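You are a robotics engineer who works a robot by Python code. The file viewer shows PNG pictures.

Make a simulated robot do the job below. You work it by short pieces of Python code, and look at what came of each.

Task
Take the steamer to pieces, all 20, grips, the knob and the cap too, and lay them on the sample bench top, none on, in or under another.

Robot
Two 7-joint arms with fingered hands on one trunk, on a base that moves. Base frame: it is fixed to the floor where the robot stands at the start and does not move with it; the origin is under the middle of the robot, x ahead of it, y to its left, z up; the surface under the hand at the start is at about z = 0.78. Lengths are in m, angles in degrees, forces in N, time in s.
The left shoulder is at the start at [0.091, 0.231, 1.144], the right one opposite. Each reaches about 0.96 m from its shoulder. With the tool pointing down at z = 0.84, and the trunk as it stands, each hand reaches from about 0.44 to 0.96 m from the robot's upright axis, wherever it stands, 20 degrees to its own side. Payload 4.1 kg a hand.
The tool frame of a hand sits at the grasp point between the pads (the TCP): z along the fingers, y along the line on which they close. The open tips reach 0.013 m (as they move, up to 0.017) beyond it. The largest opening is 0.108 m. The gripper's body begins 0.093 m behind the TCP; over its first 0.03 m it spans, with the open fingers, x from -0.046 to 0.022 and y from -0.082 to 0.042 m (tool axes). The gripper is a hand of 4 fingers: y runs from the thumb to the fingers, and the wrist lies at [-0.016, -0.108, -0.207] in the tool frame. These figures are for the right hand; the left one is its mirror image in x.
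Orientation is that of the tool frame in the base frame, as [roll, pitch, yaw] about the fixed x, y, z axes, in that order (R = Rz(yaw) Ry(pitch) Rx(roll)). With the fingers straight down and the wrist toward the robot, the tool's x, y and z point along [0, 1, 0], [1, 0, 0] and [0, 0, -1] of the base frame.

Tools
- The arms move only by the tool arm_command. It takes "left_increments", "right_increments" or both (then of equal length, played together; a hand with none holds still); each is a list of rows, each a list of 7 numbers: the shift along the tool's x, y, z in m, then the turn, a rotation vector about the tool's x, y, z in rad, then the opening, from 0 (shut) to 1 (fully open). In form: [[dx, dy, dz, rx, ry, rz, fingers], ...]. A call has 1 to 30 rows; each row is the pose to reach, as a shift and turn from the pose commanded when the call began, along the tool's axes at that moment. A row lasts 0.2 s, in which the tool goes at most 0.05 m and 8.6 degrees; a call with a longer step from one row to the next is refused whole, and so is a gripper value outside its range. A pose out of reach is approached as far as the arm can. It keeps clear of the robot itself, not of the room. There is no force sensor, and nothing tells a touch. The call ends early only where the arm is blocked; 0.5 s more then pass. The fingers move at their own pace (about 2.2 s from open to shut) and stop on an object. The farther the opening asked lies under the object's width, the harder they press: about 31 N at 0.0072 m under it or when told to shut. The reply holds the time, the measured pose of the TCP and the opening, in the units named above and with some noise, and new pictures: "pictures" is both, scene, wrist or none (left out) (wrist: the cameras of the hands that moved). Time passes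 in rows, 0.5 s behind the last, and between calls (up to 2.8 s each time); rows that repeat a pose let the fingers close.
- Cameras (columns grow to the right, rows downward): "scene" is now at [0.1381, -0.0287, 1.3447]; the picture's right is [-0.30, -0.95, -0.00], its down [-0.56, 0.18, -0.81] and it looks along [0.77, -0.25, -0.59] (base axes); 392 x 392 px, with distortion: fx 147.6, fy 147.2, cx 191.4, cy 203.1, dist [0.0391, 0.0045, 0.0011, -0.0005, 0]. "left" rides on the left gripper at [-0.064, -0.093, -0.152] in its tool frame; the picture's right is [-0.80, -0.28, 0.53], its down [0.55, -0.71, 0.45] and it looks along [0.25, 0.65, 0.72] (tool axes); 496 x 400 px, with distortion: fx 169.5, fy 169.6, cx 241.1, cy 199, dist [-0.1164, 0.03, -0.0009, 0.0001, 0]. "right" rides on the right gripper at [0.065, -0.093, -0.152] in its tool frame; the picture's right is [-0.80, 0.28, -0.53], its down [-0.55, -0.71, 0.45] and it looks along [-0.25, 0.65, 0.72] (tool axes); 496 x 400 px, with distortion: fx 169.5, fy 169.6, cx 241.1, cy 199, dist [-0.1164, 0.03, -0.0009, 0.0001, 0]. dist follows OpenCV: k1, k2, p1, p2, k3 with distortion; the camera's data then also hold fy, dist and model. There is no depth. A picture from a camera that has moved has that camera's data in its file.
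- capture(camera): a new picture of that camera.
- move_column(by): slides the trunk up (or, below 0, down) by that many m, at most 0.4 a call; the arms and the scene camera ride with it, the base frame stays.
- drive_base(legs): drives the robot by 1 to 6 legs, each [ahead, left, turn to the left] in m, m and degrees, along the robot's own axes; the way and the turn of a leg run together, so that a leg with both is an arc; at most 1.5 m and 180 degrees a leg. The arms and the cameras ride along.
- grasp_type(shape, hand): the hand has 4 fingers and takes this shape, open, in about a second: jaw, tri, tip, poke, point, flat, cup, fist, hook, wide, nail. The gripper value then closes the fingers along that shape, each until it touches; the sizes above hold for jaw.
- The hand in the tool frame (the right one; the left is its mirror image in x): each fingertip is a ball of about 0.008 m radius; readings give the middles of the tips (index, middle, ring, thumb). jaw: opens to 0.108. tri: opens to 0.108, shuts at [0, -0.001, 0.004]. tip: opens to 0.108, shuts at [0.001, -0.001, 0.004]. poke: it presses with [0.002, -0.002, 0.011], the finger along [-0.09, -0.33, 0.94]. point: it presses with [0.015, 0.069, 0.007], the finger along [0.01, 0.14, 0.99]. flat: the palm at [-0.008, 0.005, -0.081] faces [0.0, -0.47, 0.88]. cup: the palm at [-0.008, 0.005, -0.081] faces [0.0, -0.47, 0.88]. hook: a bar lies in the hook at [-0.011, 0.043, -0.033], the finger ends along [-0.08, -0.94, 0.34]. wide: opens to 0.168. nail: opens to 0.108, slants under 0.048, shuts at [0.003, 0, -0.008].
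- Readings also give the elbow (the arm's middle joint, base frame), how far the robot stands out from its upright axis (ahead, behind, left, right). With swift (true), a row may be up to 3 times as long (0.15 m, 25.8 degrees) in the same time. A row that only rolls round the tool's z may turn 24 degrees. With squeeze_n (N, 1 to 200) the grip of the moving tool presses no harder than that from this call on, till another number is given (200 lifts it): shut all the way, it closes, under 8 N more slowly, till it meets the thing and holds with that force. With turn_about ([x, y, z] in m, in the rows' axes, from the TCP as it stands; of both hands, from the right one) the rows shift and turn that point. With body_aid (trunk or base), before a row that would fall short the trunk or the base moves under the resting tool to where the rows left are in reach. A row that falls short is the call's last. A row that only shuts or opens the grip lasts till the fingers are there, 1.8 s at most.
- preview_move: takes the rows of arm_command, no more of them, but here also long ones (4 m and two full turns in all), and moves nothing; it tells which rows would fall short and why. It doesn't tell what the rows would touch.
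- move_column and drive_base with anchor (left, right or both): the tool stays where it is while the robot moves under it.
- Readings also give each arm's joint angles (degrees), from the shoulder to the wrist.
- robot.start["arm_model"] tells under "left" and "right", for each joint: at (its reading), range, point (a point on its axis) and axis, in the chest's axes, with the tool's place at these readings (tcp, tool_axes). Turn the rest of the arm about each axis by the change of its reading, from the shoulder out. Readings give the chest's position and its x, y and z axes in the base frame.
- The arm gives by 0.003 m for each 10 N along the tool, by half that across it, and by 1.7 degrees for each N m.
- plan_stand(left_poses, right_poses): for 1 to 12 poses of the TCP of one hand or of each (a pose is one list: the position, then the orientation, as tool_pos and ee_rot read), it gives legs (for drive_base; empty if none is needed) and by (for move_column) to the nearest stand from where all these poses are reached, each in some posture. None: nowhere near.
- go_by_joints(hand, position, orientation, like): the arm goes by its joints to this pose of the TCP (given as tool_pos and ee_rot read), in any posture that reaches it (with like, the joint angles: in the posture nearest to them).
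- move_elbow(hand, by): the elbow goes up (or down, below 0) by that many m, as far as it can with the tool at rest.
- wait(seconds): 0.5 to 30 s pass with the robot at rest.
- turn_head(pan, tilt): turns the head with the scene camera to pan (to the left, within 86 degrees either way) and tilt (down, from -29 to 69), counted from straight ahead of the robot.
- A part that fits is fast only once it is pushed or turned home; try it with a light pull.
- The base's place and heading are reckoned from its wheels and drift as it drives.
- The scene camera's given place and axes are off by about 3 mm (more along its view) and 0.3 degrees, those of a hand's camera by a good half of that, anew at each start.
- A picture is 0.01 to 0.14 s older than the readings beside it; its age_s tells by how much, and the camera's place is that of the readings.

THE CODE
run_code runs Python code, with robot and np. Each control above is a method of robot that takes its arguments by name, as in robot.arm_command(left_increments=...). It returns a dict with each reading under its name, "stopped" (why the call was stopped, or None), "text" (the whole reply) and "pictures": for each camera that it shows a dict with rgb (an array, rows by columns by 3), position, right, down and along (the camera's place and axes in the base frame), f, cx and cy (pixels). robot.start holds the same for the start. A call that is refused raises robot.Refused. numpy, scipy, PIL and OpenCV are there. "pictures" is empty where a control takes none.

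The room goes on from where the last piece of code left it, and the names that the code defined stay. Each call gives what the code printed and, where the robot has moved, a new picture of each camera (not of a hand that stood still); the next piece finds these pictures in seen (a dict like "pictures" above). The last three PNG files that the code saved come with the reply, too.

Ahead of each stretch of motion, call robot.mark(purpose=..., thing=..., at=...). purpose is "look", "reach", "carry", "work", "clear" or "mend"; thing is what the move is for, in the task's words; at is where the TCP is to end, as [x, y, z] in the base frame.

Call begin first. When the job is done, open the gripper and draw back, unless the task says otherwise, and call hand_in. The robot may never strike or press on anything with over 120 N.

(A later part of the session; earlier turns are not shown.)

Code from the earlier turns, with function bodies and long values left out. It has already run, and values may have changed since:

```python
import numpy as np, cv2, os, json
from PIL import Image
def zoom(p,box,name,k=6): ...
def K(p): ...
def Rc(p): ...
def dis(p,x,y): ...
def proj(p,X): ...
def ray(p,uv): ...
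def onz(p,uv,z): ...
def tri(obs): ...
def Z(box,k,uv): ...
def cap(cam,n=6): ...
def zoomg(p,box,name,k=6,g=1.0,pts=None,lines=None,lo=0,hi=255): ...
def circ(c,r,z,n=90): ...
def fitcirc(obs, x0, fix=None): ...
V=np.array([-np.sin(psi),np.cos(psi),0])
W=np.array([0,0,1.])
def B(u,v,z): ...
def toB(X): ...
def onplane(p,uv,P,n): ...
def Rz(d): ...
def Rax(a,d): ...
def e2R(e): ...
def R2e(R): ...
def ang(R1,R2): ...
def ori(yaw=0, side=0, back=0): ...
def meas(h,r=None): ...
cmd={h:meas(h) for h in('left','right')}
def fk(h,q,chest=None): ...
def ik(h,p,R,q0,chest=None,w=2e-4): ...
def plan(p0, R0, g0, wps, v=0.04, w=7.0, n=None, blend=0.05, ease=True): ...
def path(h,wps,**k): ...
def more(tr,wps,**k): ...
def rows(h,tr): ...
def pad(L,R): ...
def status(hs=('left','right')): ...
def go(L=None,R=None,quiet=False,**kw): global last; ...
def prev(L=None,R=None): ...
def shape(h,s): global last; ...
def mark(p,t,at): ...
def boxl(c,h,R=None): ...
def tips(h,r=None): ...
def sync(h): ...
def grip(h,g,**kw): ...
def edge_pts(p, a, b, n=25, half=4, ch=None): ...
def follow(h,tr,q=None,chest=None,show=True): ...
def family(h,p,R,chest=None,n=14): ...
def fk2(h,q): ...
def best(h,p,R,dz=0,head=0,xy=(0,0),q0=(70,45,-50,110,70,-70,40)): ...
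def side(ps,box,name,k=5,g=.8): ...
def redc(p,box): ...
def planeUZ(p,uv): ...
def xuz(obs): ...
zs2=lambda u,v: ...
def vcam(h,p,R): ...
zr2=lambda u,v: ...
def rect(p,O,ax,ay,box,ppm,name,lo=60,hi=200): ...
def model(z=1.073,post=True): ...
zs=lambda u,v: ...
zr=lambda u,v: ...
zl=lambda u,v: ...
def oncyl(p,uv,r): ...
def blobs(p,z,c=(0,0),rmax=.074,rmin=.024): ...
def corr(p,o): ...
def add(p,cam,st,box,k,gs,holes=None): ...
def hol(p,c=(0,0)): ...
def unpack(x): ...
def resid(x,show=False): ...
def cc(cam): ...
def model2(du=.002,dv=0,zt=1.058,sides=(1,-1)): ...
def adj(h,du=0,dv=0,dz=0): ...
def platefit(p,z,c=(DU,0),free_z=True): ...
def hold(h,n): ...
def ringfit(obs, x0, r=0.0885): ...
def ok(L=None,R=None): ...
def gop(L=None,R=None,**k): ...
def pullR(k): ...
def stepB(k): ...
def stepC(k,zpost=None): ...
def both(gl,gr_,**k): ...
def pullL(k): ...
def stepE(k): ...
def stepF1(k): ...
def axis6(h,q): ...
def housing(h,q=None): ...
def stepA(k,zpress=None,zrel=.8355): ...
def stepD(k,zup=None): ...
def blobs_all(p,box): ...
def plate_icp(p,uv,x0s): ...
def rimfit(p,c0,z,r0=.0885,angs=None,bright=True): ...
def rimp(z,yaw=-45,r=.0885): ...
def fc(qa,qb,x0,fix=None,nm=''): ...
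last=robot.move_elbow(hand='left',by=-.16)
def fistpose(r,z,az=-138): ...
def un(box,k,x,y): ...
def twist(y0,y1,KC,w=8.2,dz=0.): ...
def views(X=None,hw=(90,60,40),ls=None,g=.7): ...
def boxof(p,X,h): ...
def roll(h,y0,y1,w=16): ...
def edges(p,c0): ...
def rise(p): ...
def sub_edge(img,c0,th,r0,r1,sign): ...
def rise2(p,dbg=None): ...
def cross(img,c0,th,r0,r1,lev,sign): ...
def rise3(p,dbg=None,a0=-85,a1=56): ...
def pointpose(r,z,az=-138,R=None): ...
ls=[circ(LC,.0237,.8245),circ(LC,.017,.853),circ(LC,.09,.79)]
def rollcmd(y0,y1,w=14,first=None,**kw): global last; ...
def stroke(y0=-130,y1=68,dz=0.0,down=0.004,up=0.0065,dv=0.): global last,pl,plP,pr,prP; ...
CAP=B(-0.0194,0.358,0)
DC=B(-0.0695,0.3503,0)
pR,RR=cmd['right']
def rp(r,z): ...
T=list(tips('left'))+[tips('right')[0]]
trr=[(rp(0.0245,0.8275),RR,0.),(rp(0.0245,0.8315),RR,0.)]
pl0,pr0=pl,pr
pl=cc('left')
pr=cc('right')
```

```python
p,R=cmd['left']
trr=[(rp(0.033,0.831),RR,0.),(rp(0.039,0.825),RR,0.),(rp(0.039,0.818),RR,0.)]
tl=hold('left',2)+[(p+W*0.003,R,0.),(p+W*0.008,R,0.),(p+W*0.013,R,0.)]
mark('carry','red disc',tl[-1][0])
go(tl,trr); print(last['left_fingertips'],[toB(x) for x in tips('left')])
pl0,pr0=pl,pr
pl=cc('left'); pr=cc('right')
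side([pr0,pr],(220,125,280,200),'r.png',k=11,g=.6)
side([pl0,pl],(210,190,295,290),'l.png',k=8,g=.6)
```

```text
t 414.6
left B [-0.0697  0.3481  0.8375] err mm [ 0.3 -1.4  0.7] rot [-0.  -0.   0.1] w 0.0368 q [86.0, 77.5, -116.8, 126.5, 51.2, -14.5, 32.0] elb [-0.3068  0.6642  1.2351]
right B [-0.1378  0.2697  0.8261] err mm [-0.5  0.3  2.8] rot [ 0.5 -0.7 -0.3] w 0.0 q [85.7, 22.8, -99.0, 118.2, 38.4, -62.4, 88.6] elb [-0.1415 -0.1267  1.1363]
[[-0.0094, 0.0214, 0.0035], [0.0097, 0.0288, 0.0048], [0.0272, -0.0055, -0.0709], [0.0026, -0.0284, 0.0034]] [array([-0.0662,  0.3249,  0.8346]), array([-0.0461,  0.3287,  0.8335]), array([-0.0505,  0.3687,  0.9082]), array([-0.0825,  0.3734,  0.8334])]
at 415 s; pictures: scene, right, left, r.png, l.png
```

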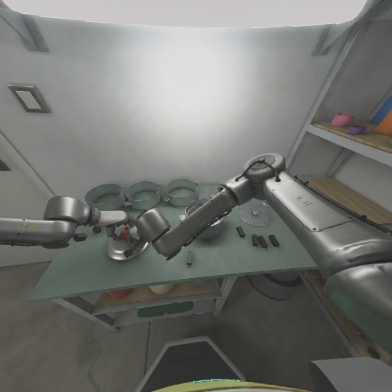

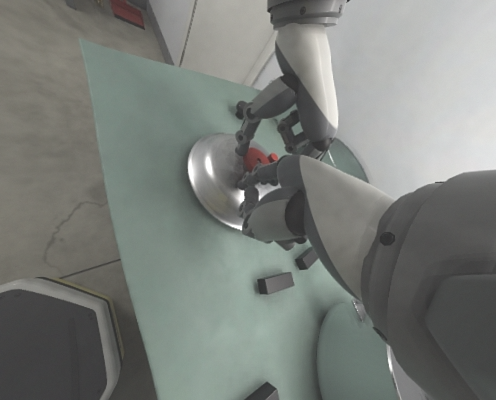

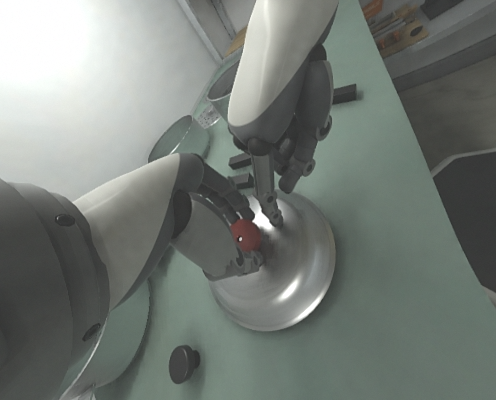

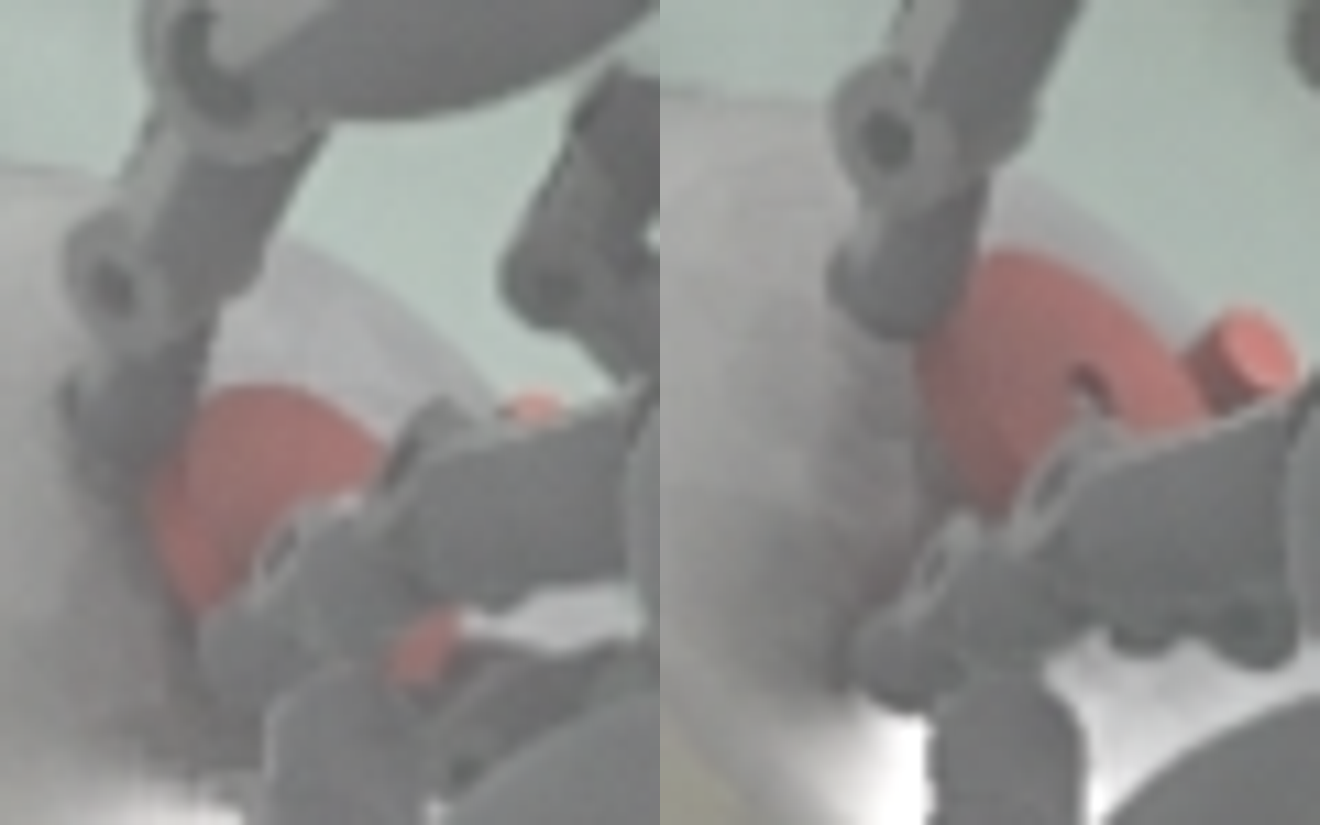

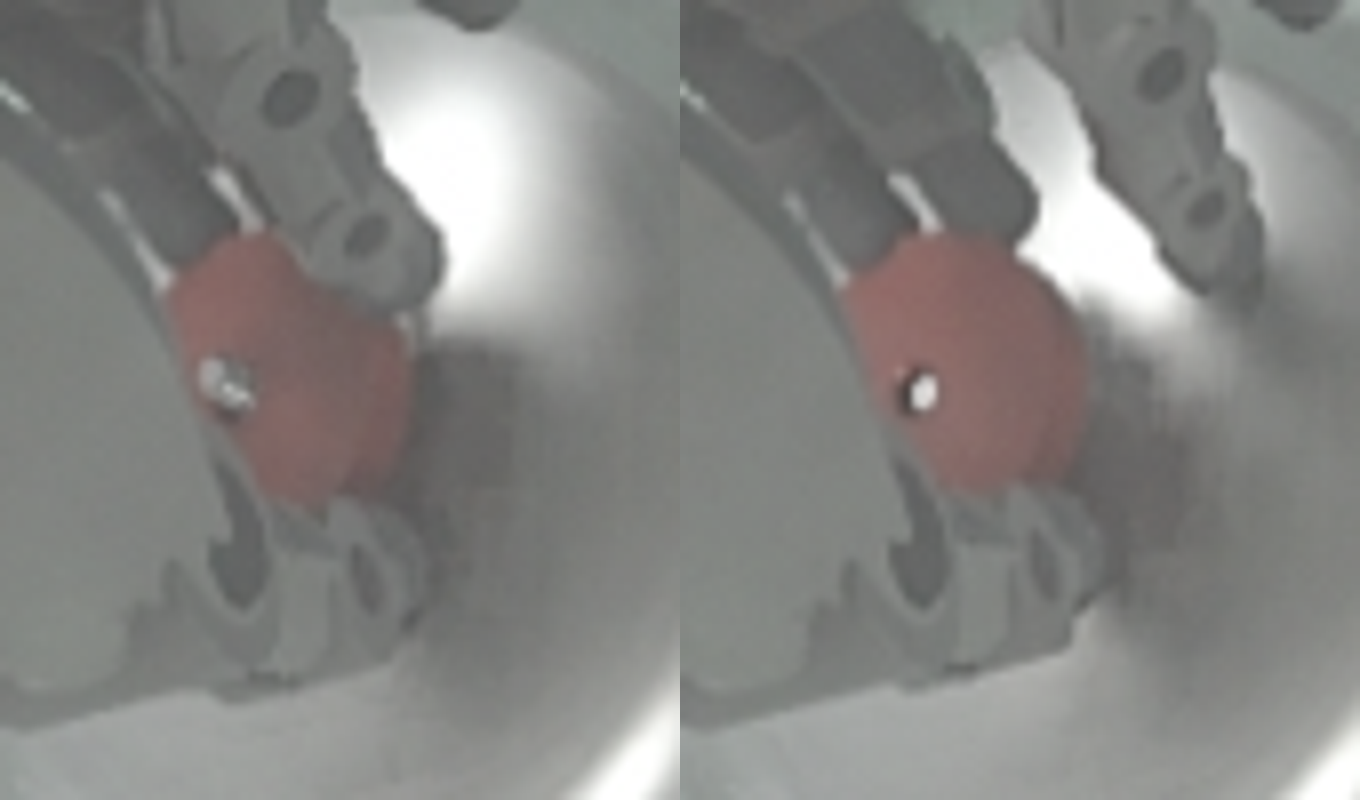

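```python
p,R=cmd['left']
PD=B(-0.09,0.515,0.7935)
go([(p+W*0.006,R,0.),(p+W*0.015,R,0.)],quiet=True); print(last['left_width'],last['left_fingertips'])
assert last['left_width']>0.033
tl=path('left',[(B(-0.076,0.41,0.850),None,None),(B(-0.088,0.508,0.818),None,None),(PD+W*0.006,None,None)],v=0.03,blend=0.02)
tl=more(tl,[(PD,None,None)],n=1)
mark('carry','red disc',PD)
gop(tl); print(last['left_fingertips'],[toB(x) for x in tips('left')])
pl=cc('left'); pr=cc('right'); ps=cc('scene')
views(X=PD,hw=(70,50,50))
```

```text
0.0365 [[-0.0094, 0.0214, 0.0035], [0.0097, 0.0288, 0.0048], [0.0272, -0.0055, -0.0709], [0.0026, -0.0284, 0.0034]]
t 417.9
left B [-0.0915  0.5138  0.7925] err mm [-1.5 -1.2 -1. ] rot [-0.   0.1  0.1] w 0.0374 q [78.2, 89.1, -108.9, 114.8, 123.0, -18.8, -48.3] elb [-0.3763  0.7086  1.2324]
[[-0.0094, 0.0214, 0.0035], [0.0097, 0.0288, 0.0048], [0.0272, -0.0055, -0.0709], [0.0026, -0.0284, 0.0034]] [array([-0.088 ,  0.4906,  0.7896]), array([-0.0679,  0.4945,  0.7884]), array([-0.0722,  0.5346,  0.8632]), array([-0.1043,  0.5392,  0.7884])]
at 418 s; pictures: scene, left, l.png, r.png, s.png
```

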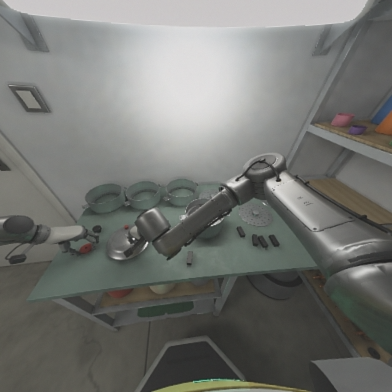

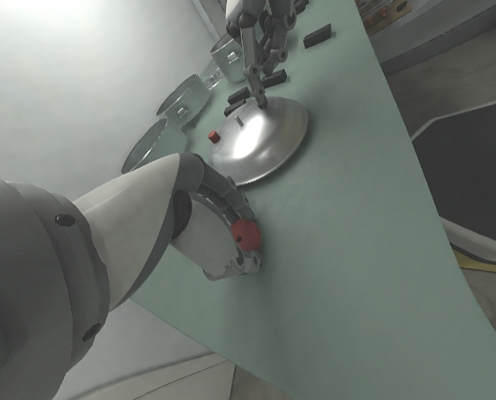

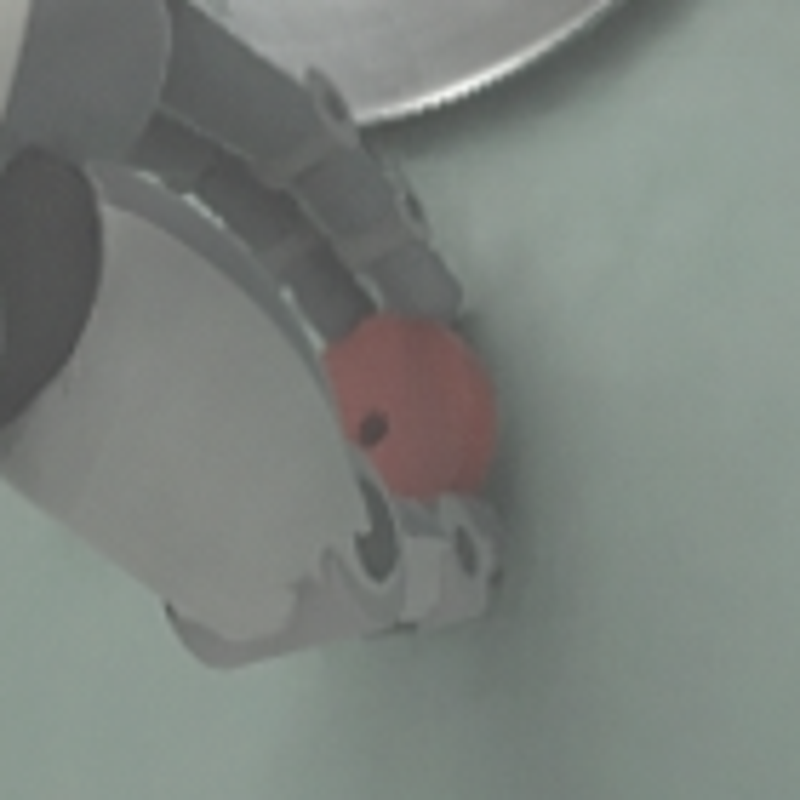

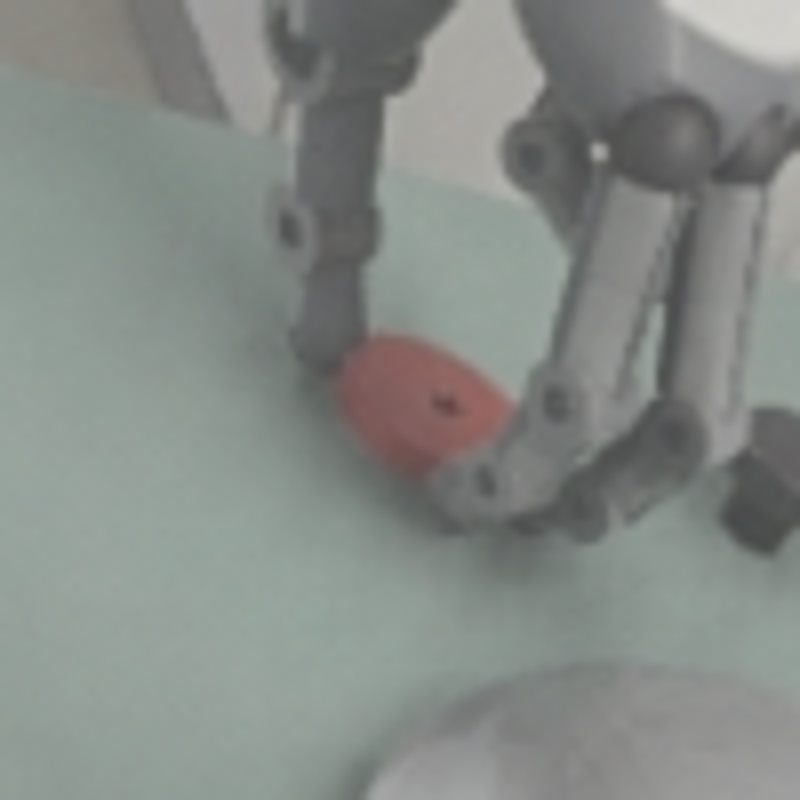

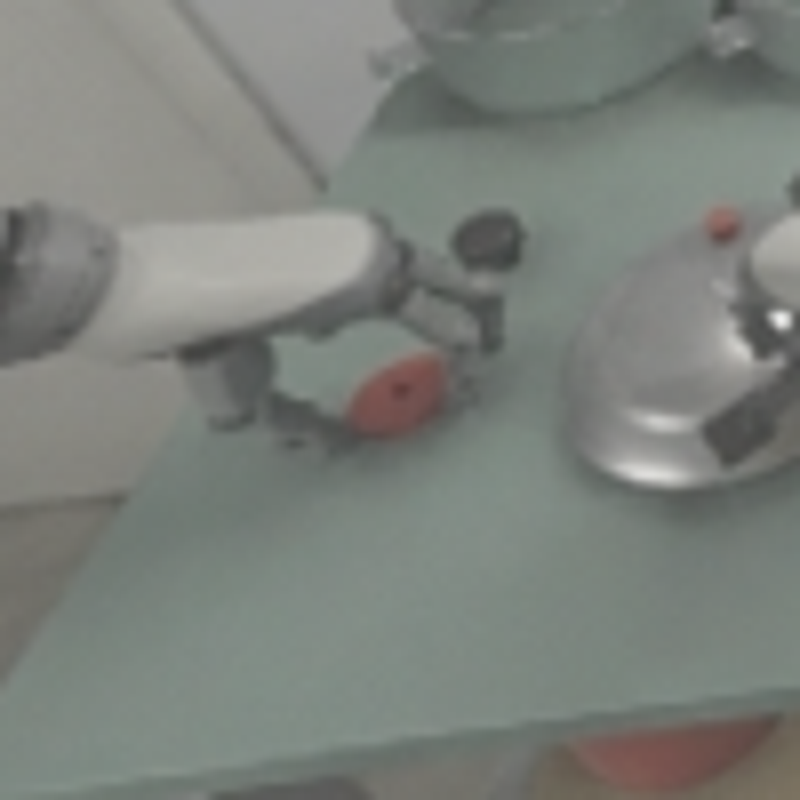

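```python
p,R=cmd['left']
mark('clear','red disc',p)
go([(p-W*0.0015,R,0.)],quiet=True)
grip('left',0.62)
pl=cc('left'); pr=cc('right'); ps=cc('scene')
def blob(p,X,h=9):
    c=np.array(proj(p,X)).ravel(); a=p['rgb'].astype(float); ch=(a[...,0]-a[...,1])/(a[...,0]+a[...,1]+1)
    m=np.zeros_like(ch,bool); x,y=c.astype(int); m[y-h:y+h+1,x-h:x+h+1]=True; m&=ch>.07
    yy,xx=np.nonzero(m); return (xx.mean(),yy.mean())
X=CAP+W*.822
o=[(p_,blob(p_,X)) for p_ in (pl,pr)]; print(o[0][1],o[1][1]); Xc,e=tri(o); print(toB(Xc),e)
views(X=PD,hw=(70,50,50)); zoomg(pr,boxof(pr,X,25),'r.png',k=16,g=.6)
```

```text
t 420.4
left B [-0.0897  0.5148  0.7924] err mm [ 0.3 -0.2  0.4] rot [-0.   0.1  0.1] w 0.0729 q [78.1, 89.0, -108.9, 114.7, 122.9, -18.9, -48.2] elb [-0.3761  0.7062  1.2296]
(np.float64(213.03191489361703), np.float64(135.39361702127658)) (np.float64(271.59090909090907), np.float64(157.77272727272728))
[-0.0144  0.3631  0.8257] [array([-0.7, -0.3]), array([-0.6,  0.4])]
at 420 s; pictures: scene, left, l.png, s.png, r.png
```

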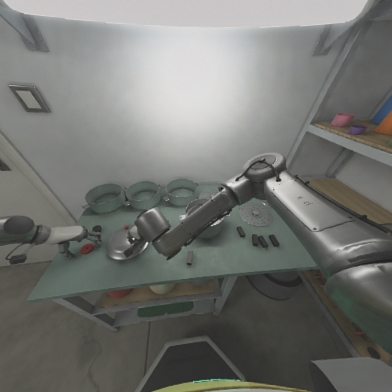

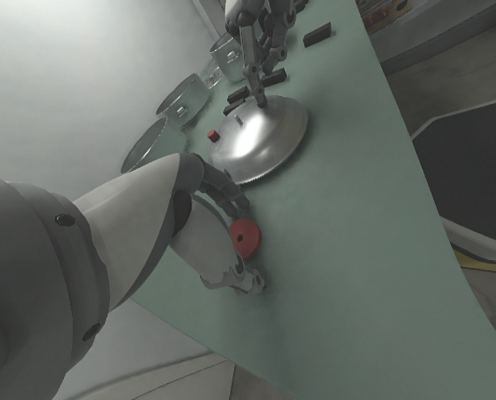

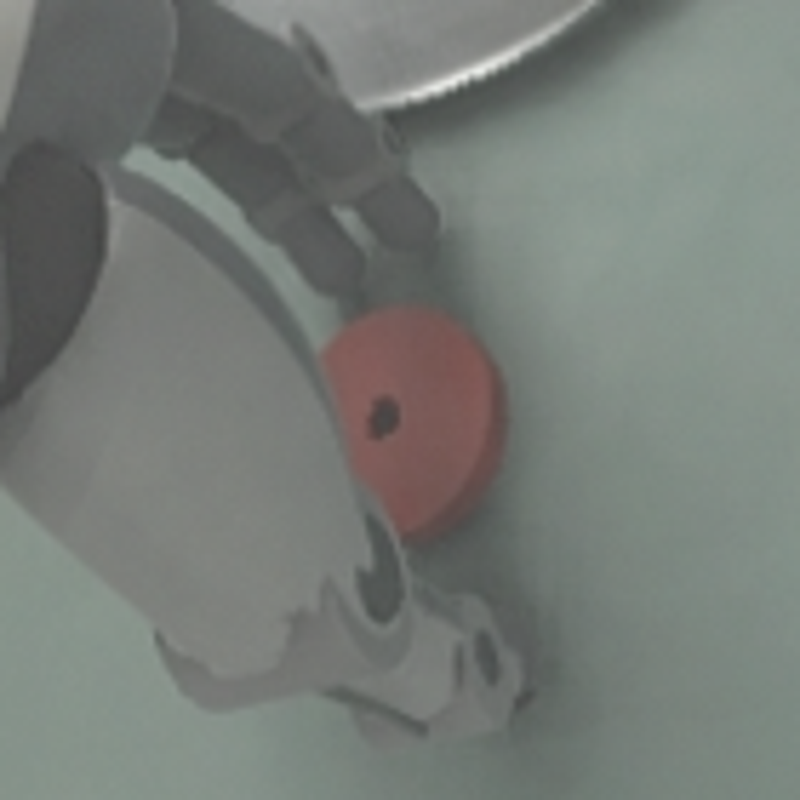

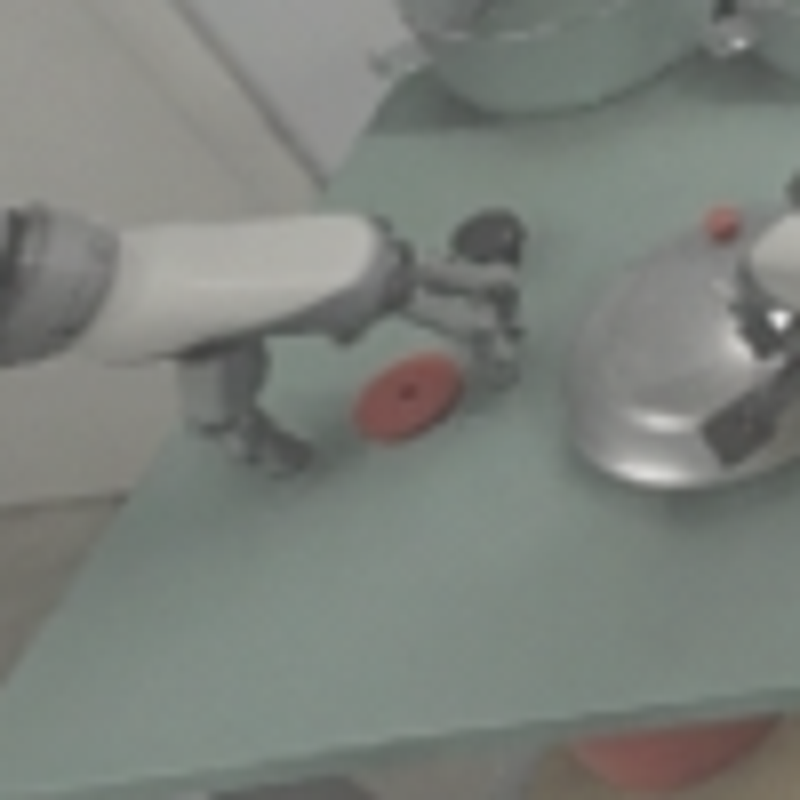

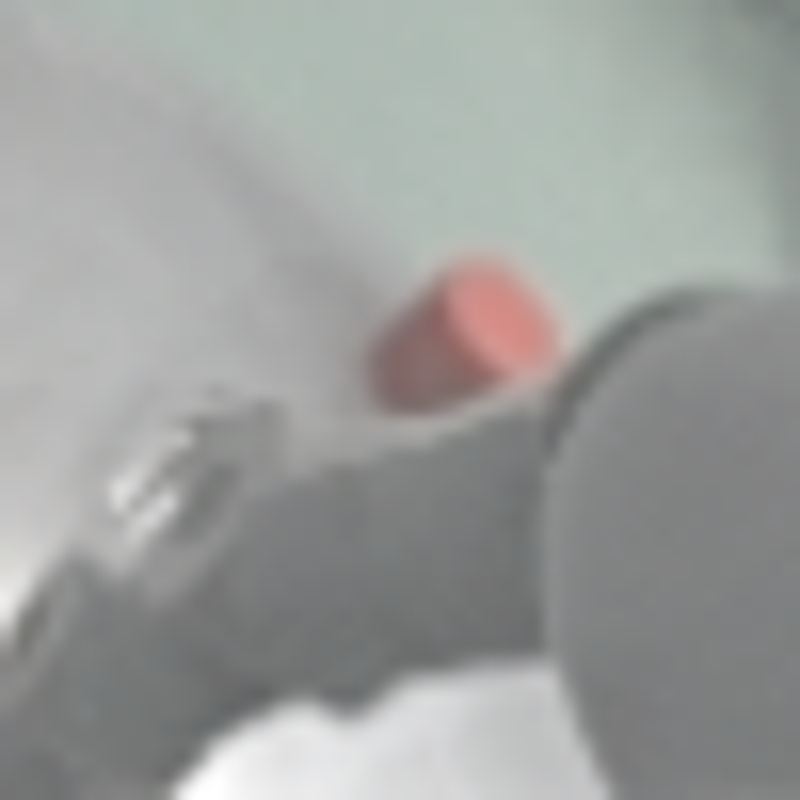

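```python
p,R=cmd['left']; CAP=B(-0.016,0.362,0)
Rc=ori(-62,0,0)
pc_=CAP+W*0.838
tl=path('left',[(p+W*0.06,None,0.55),(CAP+W*0.862,Rc,0.36),(pc_,Rc,0.34)],v=0.04,blend=0.03)
mark('reach','cap',pc_)
gop(tl); print(last['left_fingertips'],[toB(x) for x in tips('left')])
pl=cc('left'); pr=cc('right')
T=list(tips('left')); ls=[circ(CAP,.0076,.829),circ(CAP,.0076,.816)]
zoomg(pl,(215,195,295,285),'l.png',k=10,g=.6,pts=T,lines=ls)
zoomg(pr,boxof(pr,CAP+W*.825,30),'r.png',k=14,g=.6,pts=T,lines=ls)
```

```text
t 423.2
left B [-0.0148  0.3599  0.8385] err mm [ 1.2 -2.1  0.5] rot [-0.2  0.1 -0.2] w 0.0349 q [97.8, 69.1, -122.9, 115.6, 102.0, -11.6, -12.1] elb [-0.2657  0.618   1.2714]
[[-0.0089, 0.0261, 0.0037], [0.0105, 0.0262, 0.0047], [0.0273, -0.0071, -0.0597], [0.0022, -0.0273, 0.0023]] [array([-0.0105,  0.3326,  0.8349]), array([0.0067, 0.3416, 0.8339]), array([0.0061, 0.3792, 0.8981]), array([-0.0256,  0.385 ,  0.8361])]
Traceback (most recent call last):
  File "code155", line 7, in <module>
    pl=cc('left'); pr=cc('right')
  File "code27", line 3, in cc
    def cc(cam): return corr(cap(cam,1),OFF[cam])
                        ~~~~^^^^^^^^^^^^^^^^^^^^^
  File "code26", line 4, in corr
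    q=dict(p); R=Rc(p); q['position']=p['position']+R@o[:3]; R2=R@Ro.from_rotvec(o[3:]).as_matrix(); q['right'],q['down'],q['along']=R2.T; return q
                 ~~^^^
TypeError: 'numpy.ndarray' object is not callable
at 423 s; pictures: scene, right, left
```

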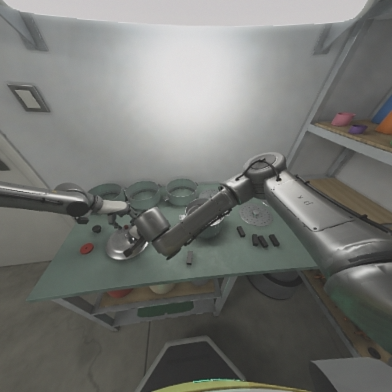

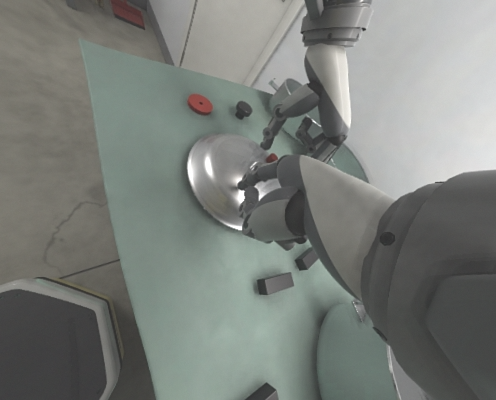

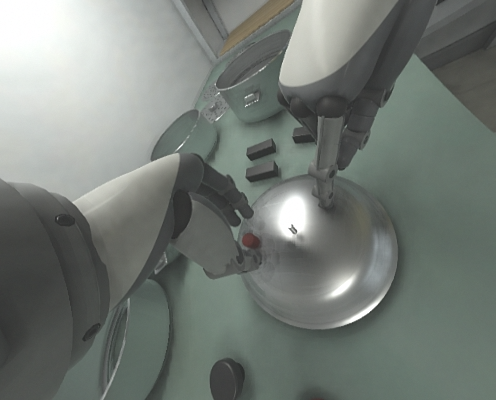

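```python
Rcap=Rc
def Rc(p): return np.stack([p['right'],p['down'],p['along']],1)
pl=cc('left'); pr=cc('right')
T=list(tips('left')); ls=[circ(CAP,.0076,.829),circ(CAP,.0076,.816)]
zoomg(pl,(215,195,295,285),'l.png',k=10,g=.6,pts=T,lines=ls)
zoomg(pr,boxof(pr,CAP+W*.825,30),'r.png',k=14,g=.6,pts=T,lines=ls)
b=blob(pl,CAP+W*.822,12); print(b,toB(onz(pl,b,.8225)))
```

```text
(np.float64(250.17412935323384), np.float64(240.50248756218906)) [-0.0143  0.3636  0.8225]
at 423 s; pictures: l.png, r.png
```

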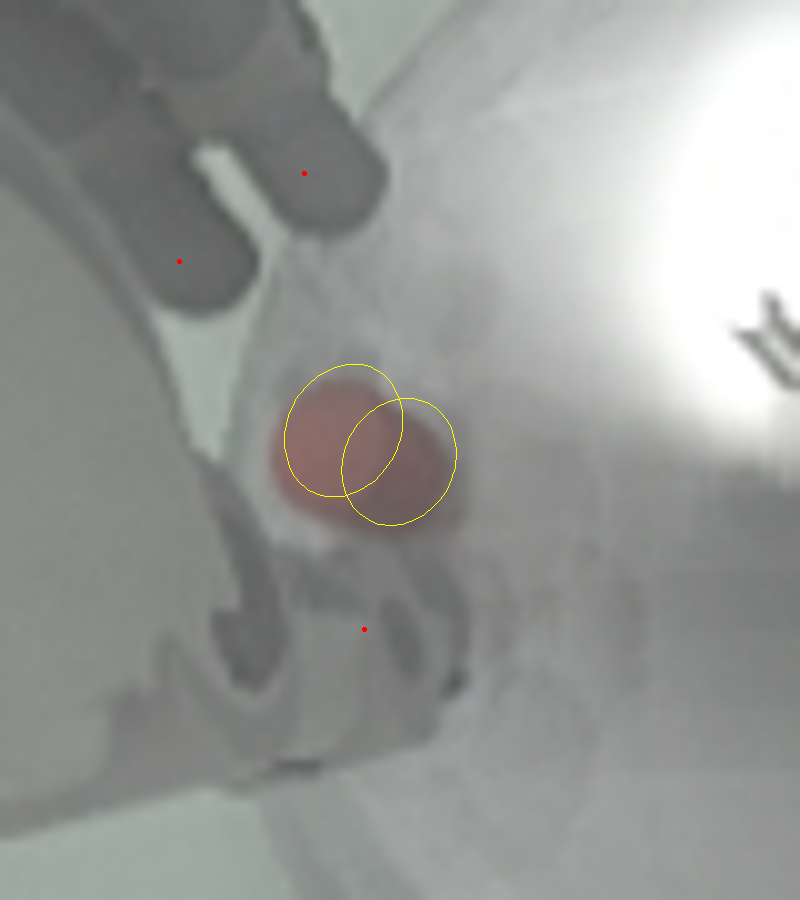

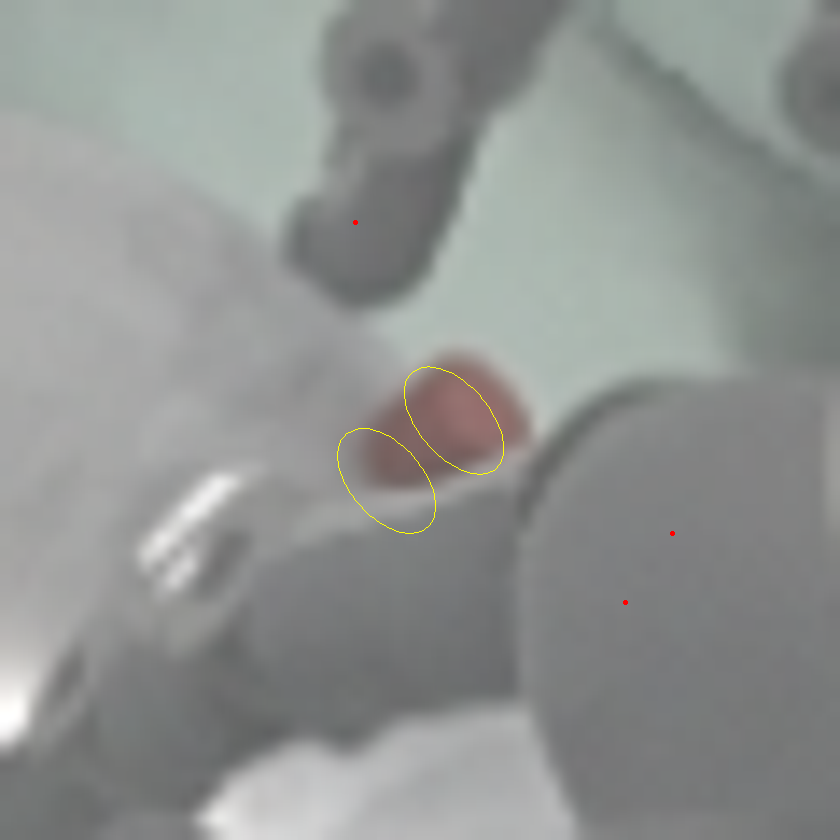

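```python
p,R=cmd['left']; pR,RR=cmd['right']
pg=p+V*0.004; pg[2]=0.8262
tl=path('left',[(pg+W*0.004,None,0.29),(pg,None,0.25)],n=3,blend=0.002)
trr=path('right',[(pR-W*0.008,None,None)],n=3)
mark('reach','cap',pg)
go(tl,trr); print(last['left_fingertips'],[toB(x) for x in tips('left')],toB(tips('right')[0]))
pl=cc('left'); pr=cc('right')
T=list(tips('left'))
zoomg(pl,(215,195,295,285),'l.png',k=10,g=.6,pts=T)
zoomg(pr,boxof(pr,CAP+W*.825,30),'r.png',k=14,g=.6,pts=T)
b=blob(pl,CAP+W*.822,12); X=onz(pl,b,.8225); pm,Rm=meas('left'); print(b,toB(X),Rm.T@(X-pm))
```

```text
t 424.3
left B [-0.0158  0.3632  0.8281] err mm [ 0.2 -2.8  1.9] rot [-0.2  0.  -0.2] w 0.0294 q [95.7, 69.0, -121.8, 114.5, 102.4, -11.6, -13.8] elb [-0.2621  0.6182  1.2644]
right B [-0.1379  0.2708  0.8244] err mm [-0.6  1.4  9.1] rot [ 1.7 -2.  -0.1] w 0.1038 q [84.6, 23.1, -99.1, 118.5, 35.6, -62.4, 89.2] elb [-0.1446 -0.1337  1.1292]
[[-0.0091, 0.0198, 0.0045], [0.0096, 0.02, 0.0027], [0.0268, -0.0068, -0.0607], [0.0007, -0.0185, 0.002]] [array([-0.0146,  0.3415,  0.8237]), array([0.002 , 0.35  , 0.8255]), array([0.0047, 0.382 , 0.8887]), array([-0.0238,  0.3799,  0.826 ])] [-0.0969  0.3267  0.8213]
(np.float64(245.13471502590673), np.float64(234.06735751295338)) [-0.0118  0.3615  0.8225] [0.0027 0.0034 0.0056]
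at 424 s; pictures: scene, left, l.png, r.png
```

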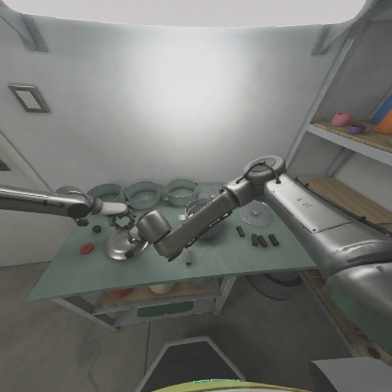

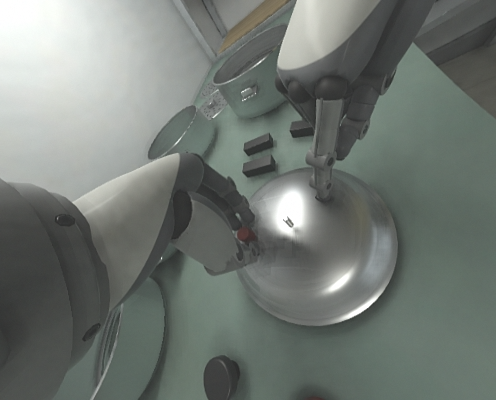

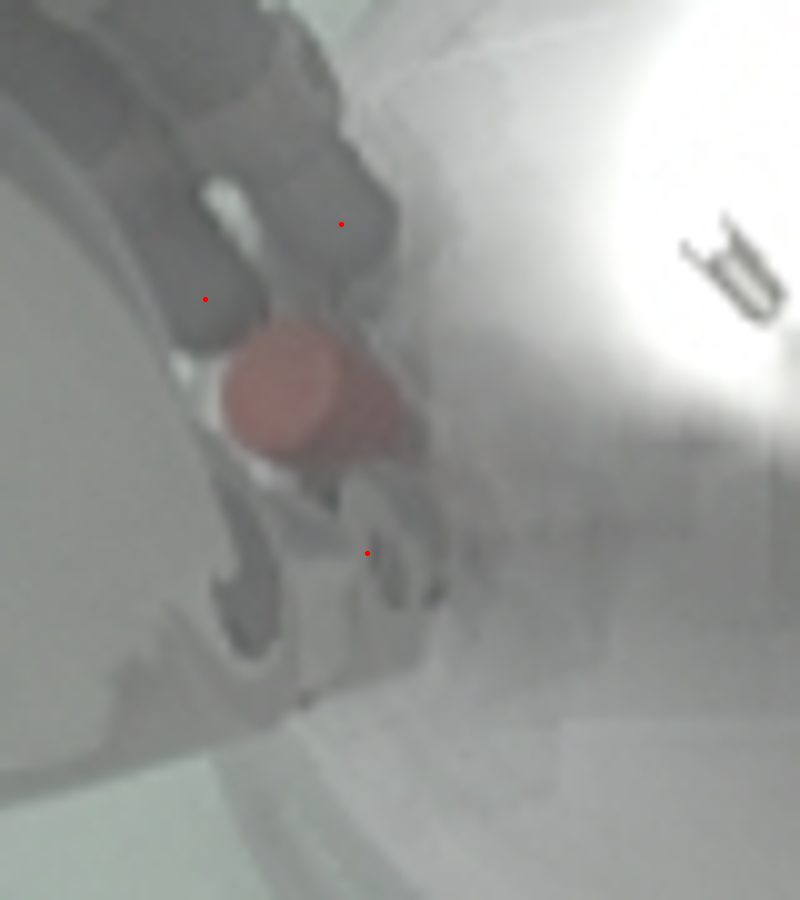

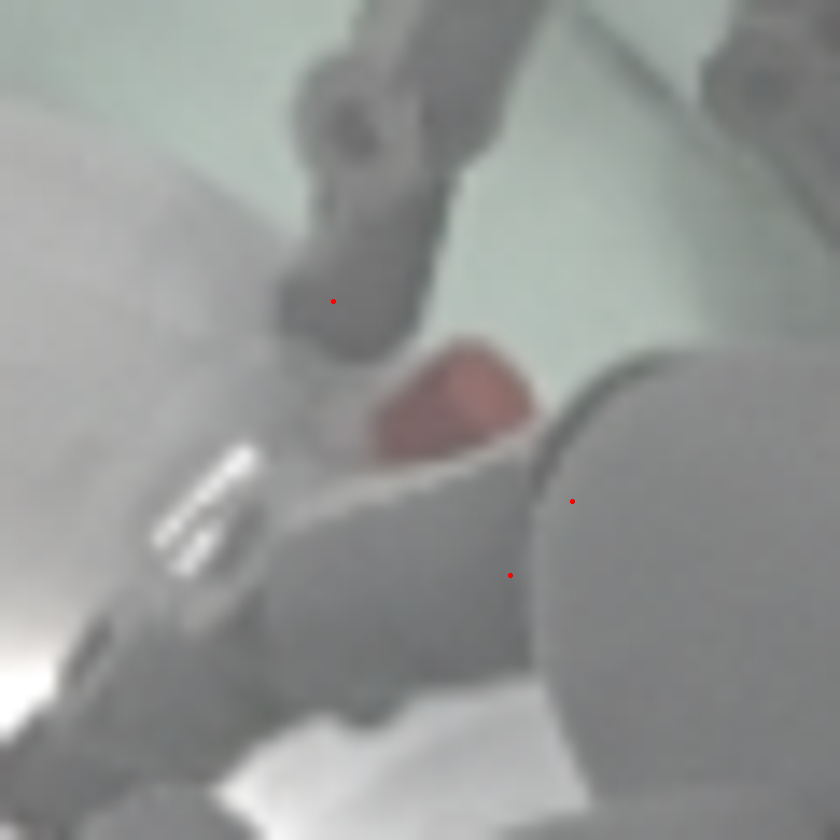

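```python
p,R=cmd['left']
go([(p+R@np.array([0.001,0.001,0]),R,0.22)],quiet=True,squeeze_n=20)
grip('left',0.0); print(last['left_fingertips'])
pl0=cc('left'); pr0=cc('right')
p,R=cmd['left']
mark('work','cap',p+W*0.007)
go([(p+W*0.003,R,0.),(p+W*0.007,R,0.)]); print(last['left_fingertips']); status(['right'])
pl=cc('left'); pr=cc('right')
side([pl0,pl],(215,195,295,285),'l.png',k=8,g=.6)
side([pr0,pr],boxof(pr,CAP+W*.825,30),'r.png',k=11,g=.6)
```

```text
t 426.3
left B [-0.0157  0.3628  0.8281] err mm [-1.1 -2.8  1.9] rot [-0.2 -0.1 -0.1] w 0.0048 q [95.9, 69.1, -121.9, 114.6, 102.4, -11.7, -13.6] elb [-0.2625  0.6232  1.265 ]
[[-0.0104, 0.007, 0.0036], [0.0101, 0.0118, 0.0035], [0.0266, -0.0061, -0.0611], [-0.0001, -0.0124, 0.0037]]
t 427.9
left B [-0.0148  0.3649  0.8341] err mm [-0.2 -0.7  0.9] rot [-0.3 -0.1 -0.1] w 0.004 q [95.7, 69.9, -120.6, 114.8, 103.4, -12.9, -14.6] elb [-0.2673  0.6245  1.2622]
[[-0.0101, 0.0062, 0.0029], [0.0101, 0.0118, 0.0035], [0.0269, -0.0047, -0.0716], [-0.0008, -0.0104, 0.0026]]
right B [-0.1363  0.2696  0.8238] err mm [1.  0.3 8.5] rot [ 1.7 -1.9 -0.3] w 0.1037 q [84.6, 23.1, -99.1, 118.5, 35.6, -62.5, 89.4] elb [-0.1412 -0.1338  1.1283]
at 428 s; pictures: scene, left, l.png, r.png
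```

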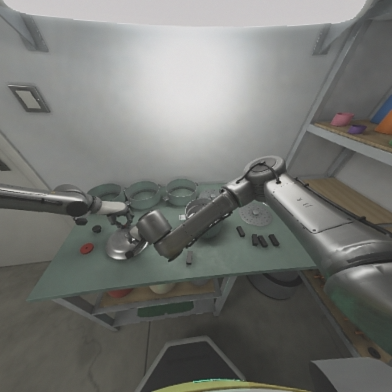

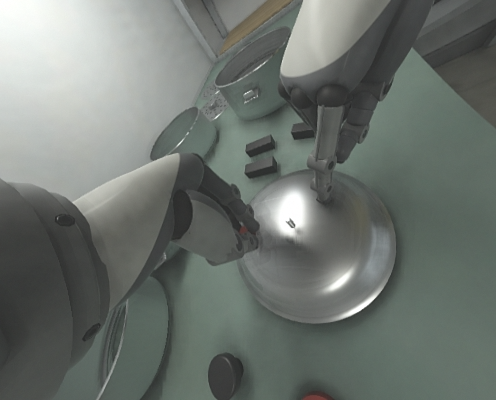

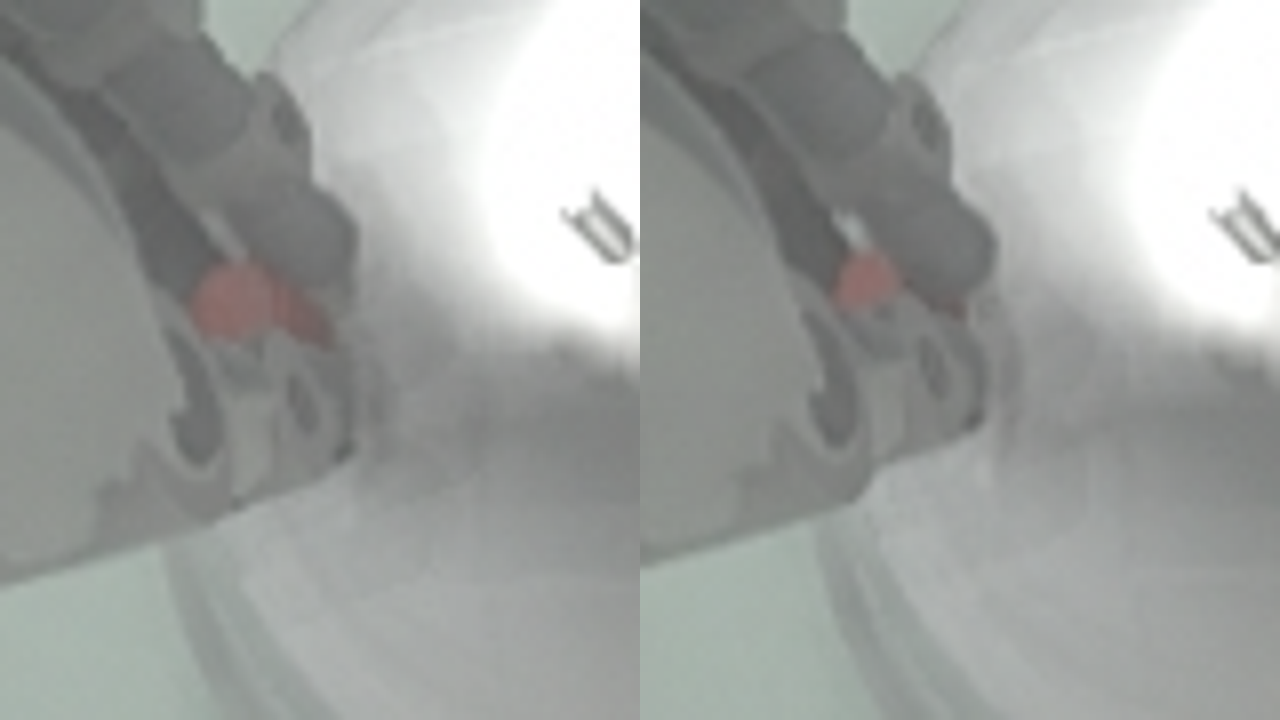

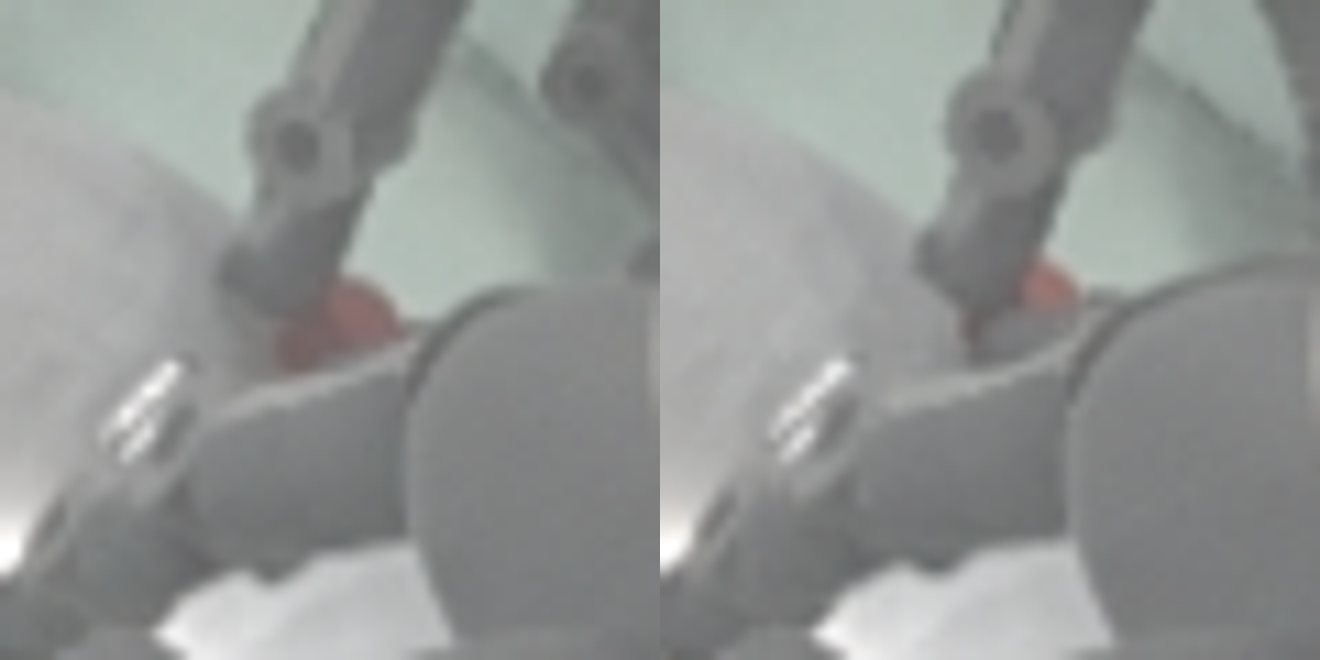

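```python
p,R=cmd['left']
mark('carry','cap',p+W*0.014)
go([(p+W*0.006,R,0.),(p+W*0.014,R,0.)]); print(last['left_fingertips'])
pl0,pr0=pl,pr
pl=cc('left'); pr=cc('right')
side([pl0,pl],(215,195,295,285),'l.png',k=8,g=.6)
side([pr0,pr],boxof(pr,CAP+W*.825,30),'r.png',k=11,g=.6)
```

```text
t 428.8
left B [-0.0165  0.3625  0.8468] err mm [-1.8 -3.1 -0.4] rot [-0.3 -0.1 -0.1] w 0.0044 q [96.7, 70.7, -119.8, 115.5, 103.8, -14.4, -14.2] elb [-0.2683  0.6277  1.2677]
[[-0.0092, 0.0061, 0.0034], [0.0101, 0.0118, 0.0035], [0.0269, -0.0047, -0.0716], [-0.0008, -0.0104, 0.0026]]
at 429 s; pictures: scene, left, l.png, r.png
```

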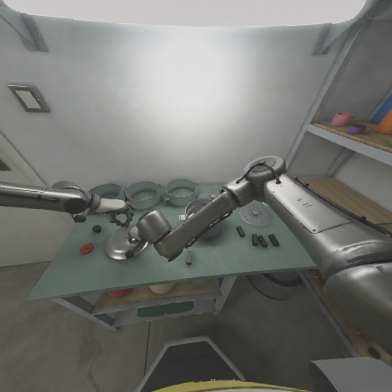

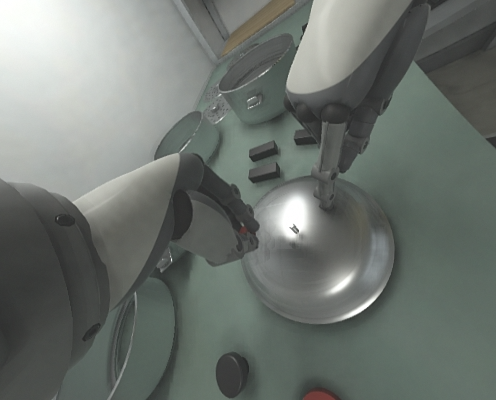

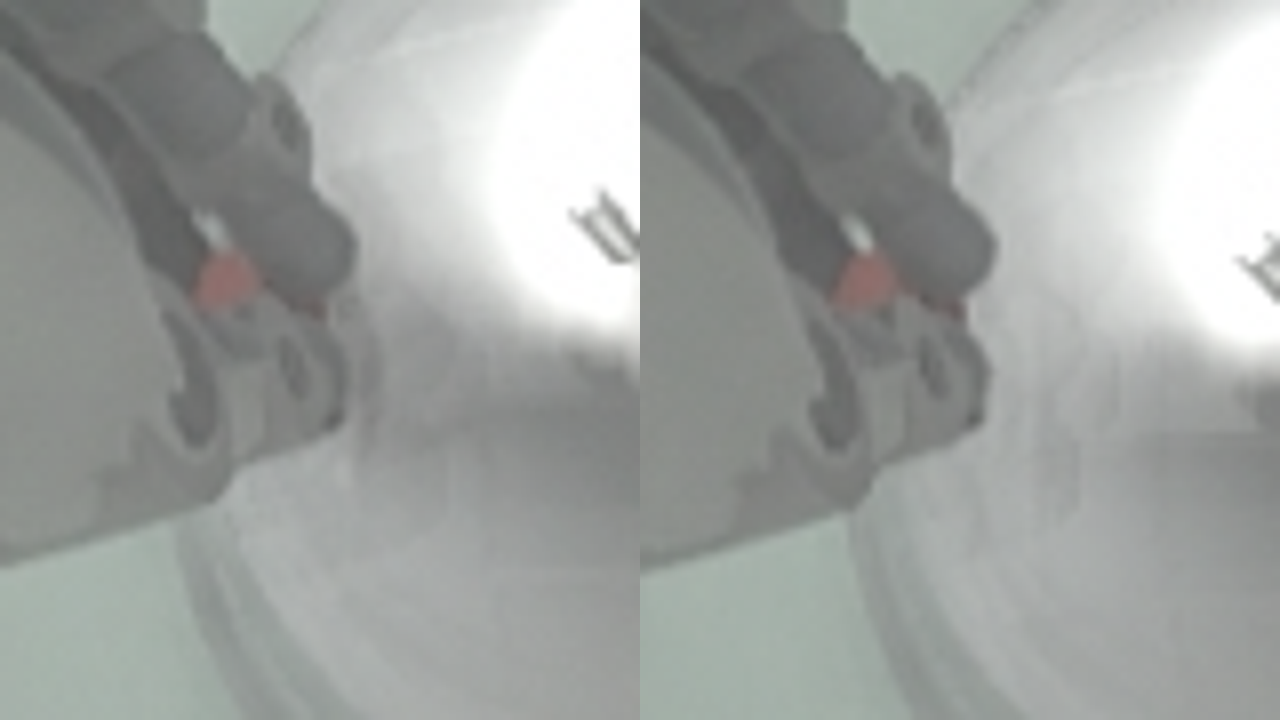

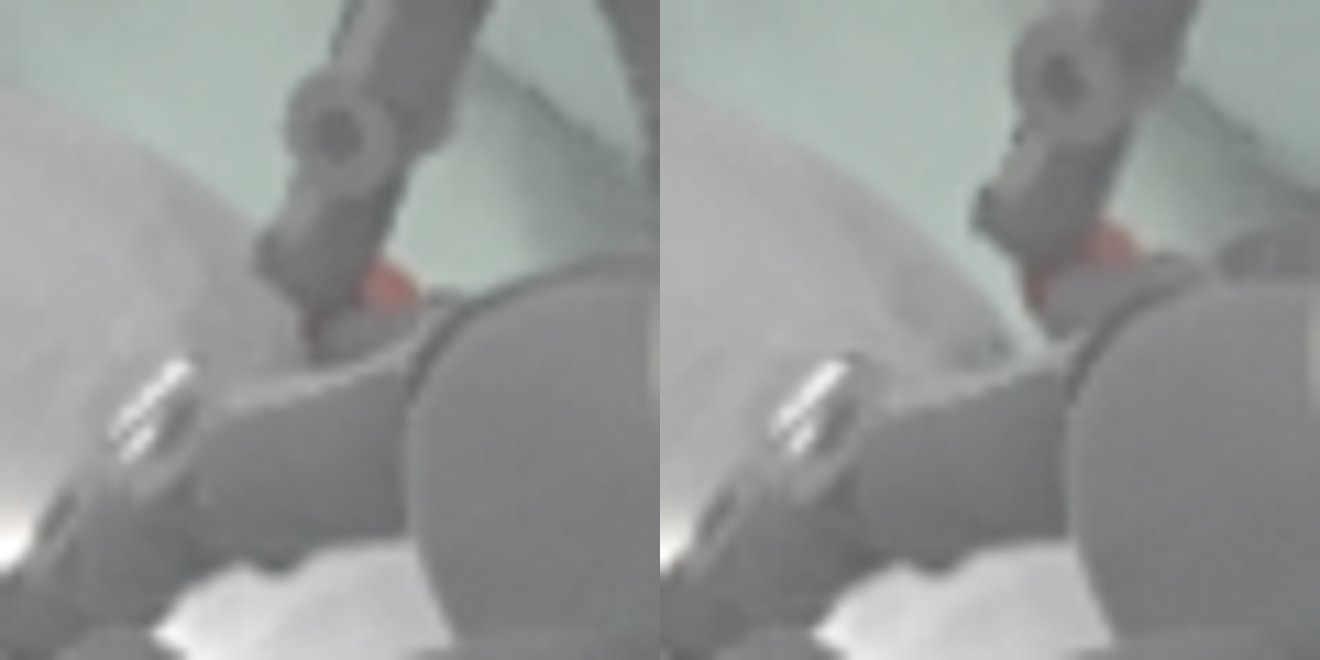

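```python
pm,Rm=meas('left'); c0=pm+Rm@np.array([0.002,0.002,0])
ls=[circ(c0,.0076,c0[2]-0.000),circ(c0,.0076,c0[2]-0.013)]
bx=(258,135,298,175)
a=zoomg(pr,bx,'a.png',k=16,g=.6,lines=ls,pts=list(tips('left'))); b=zoomg(pr,bx,'b.png',k=16,g=.6)
im=Image.new('RGB',(a.width*2,a.height)); im.paste(a,(0,0)); im.paste(b,(a.width,0)); im.save('r.png'); os.remove('a.png'); os.remove('b.png')
zoomg(pl,(228,212,272,256),'l.png',k=16,g=.6,lines=ls)
```

```text
at 429 s; pictures: r.png, l.png
```

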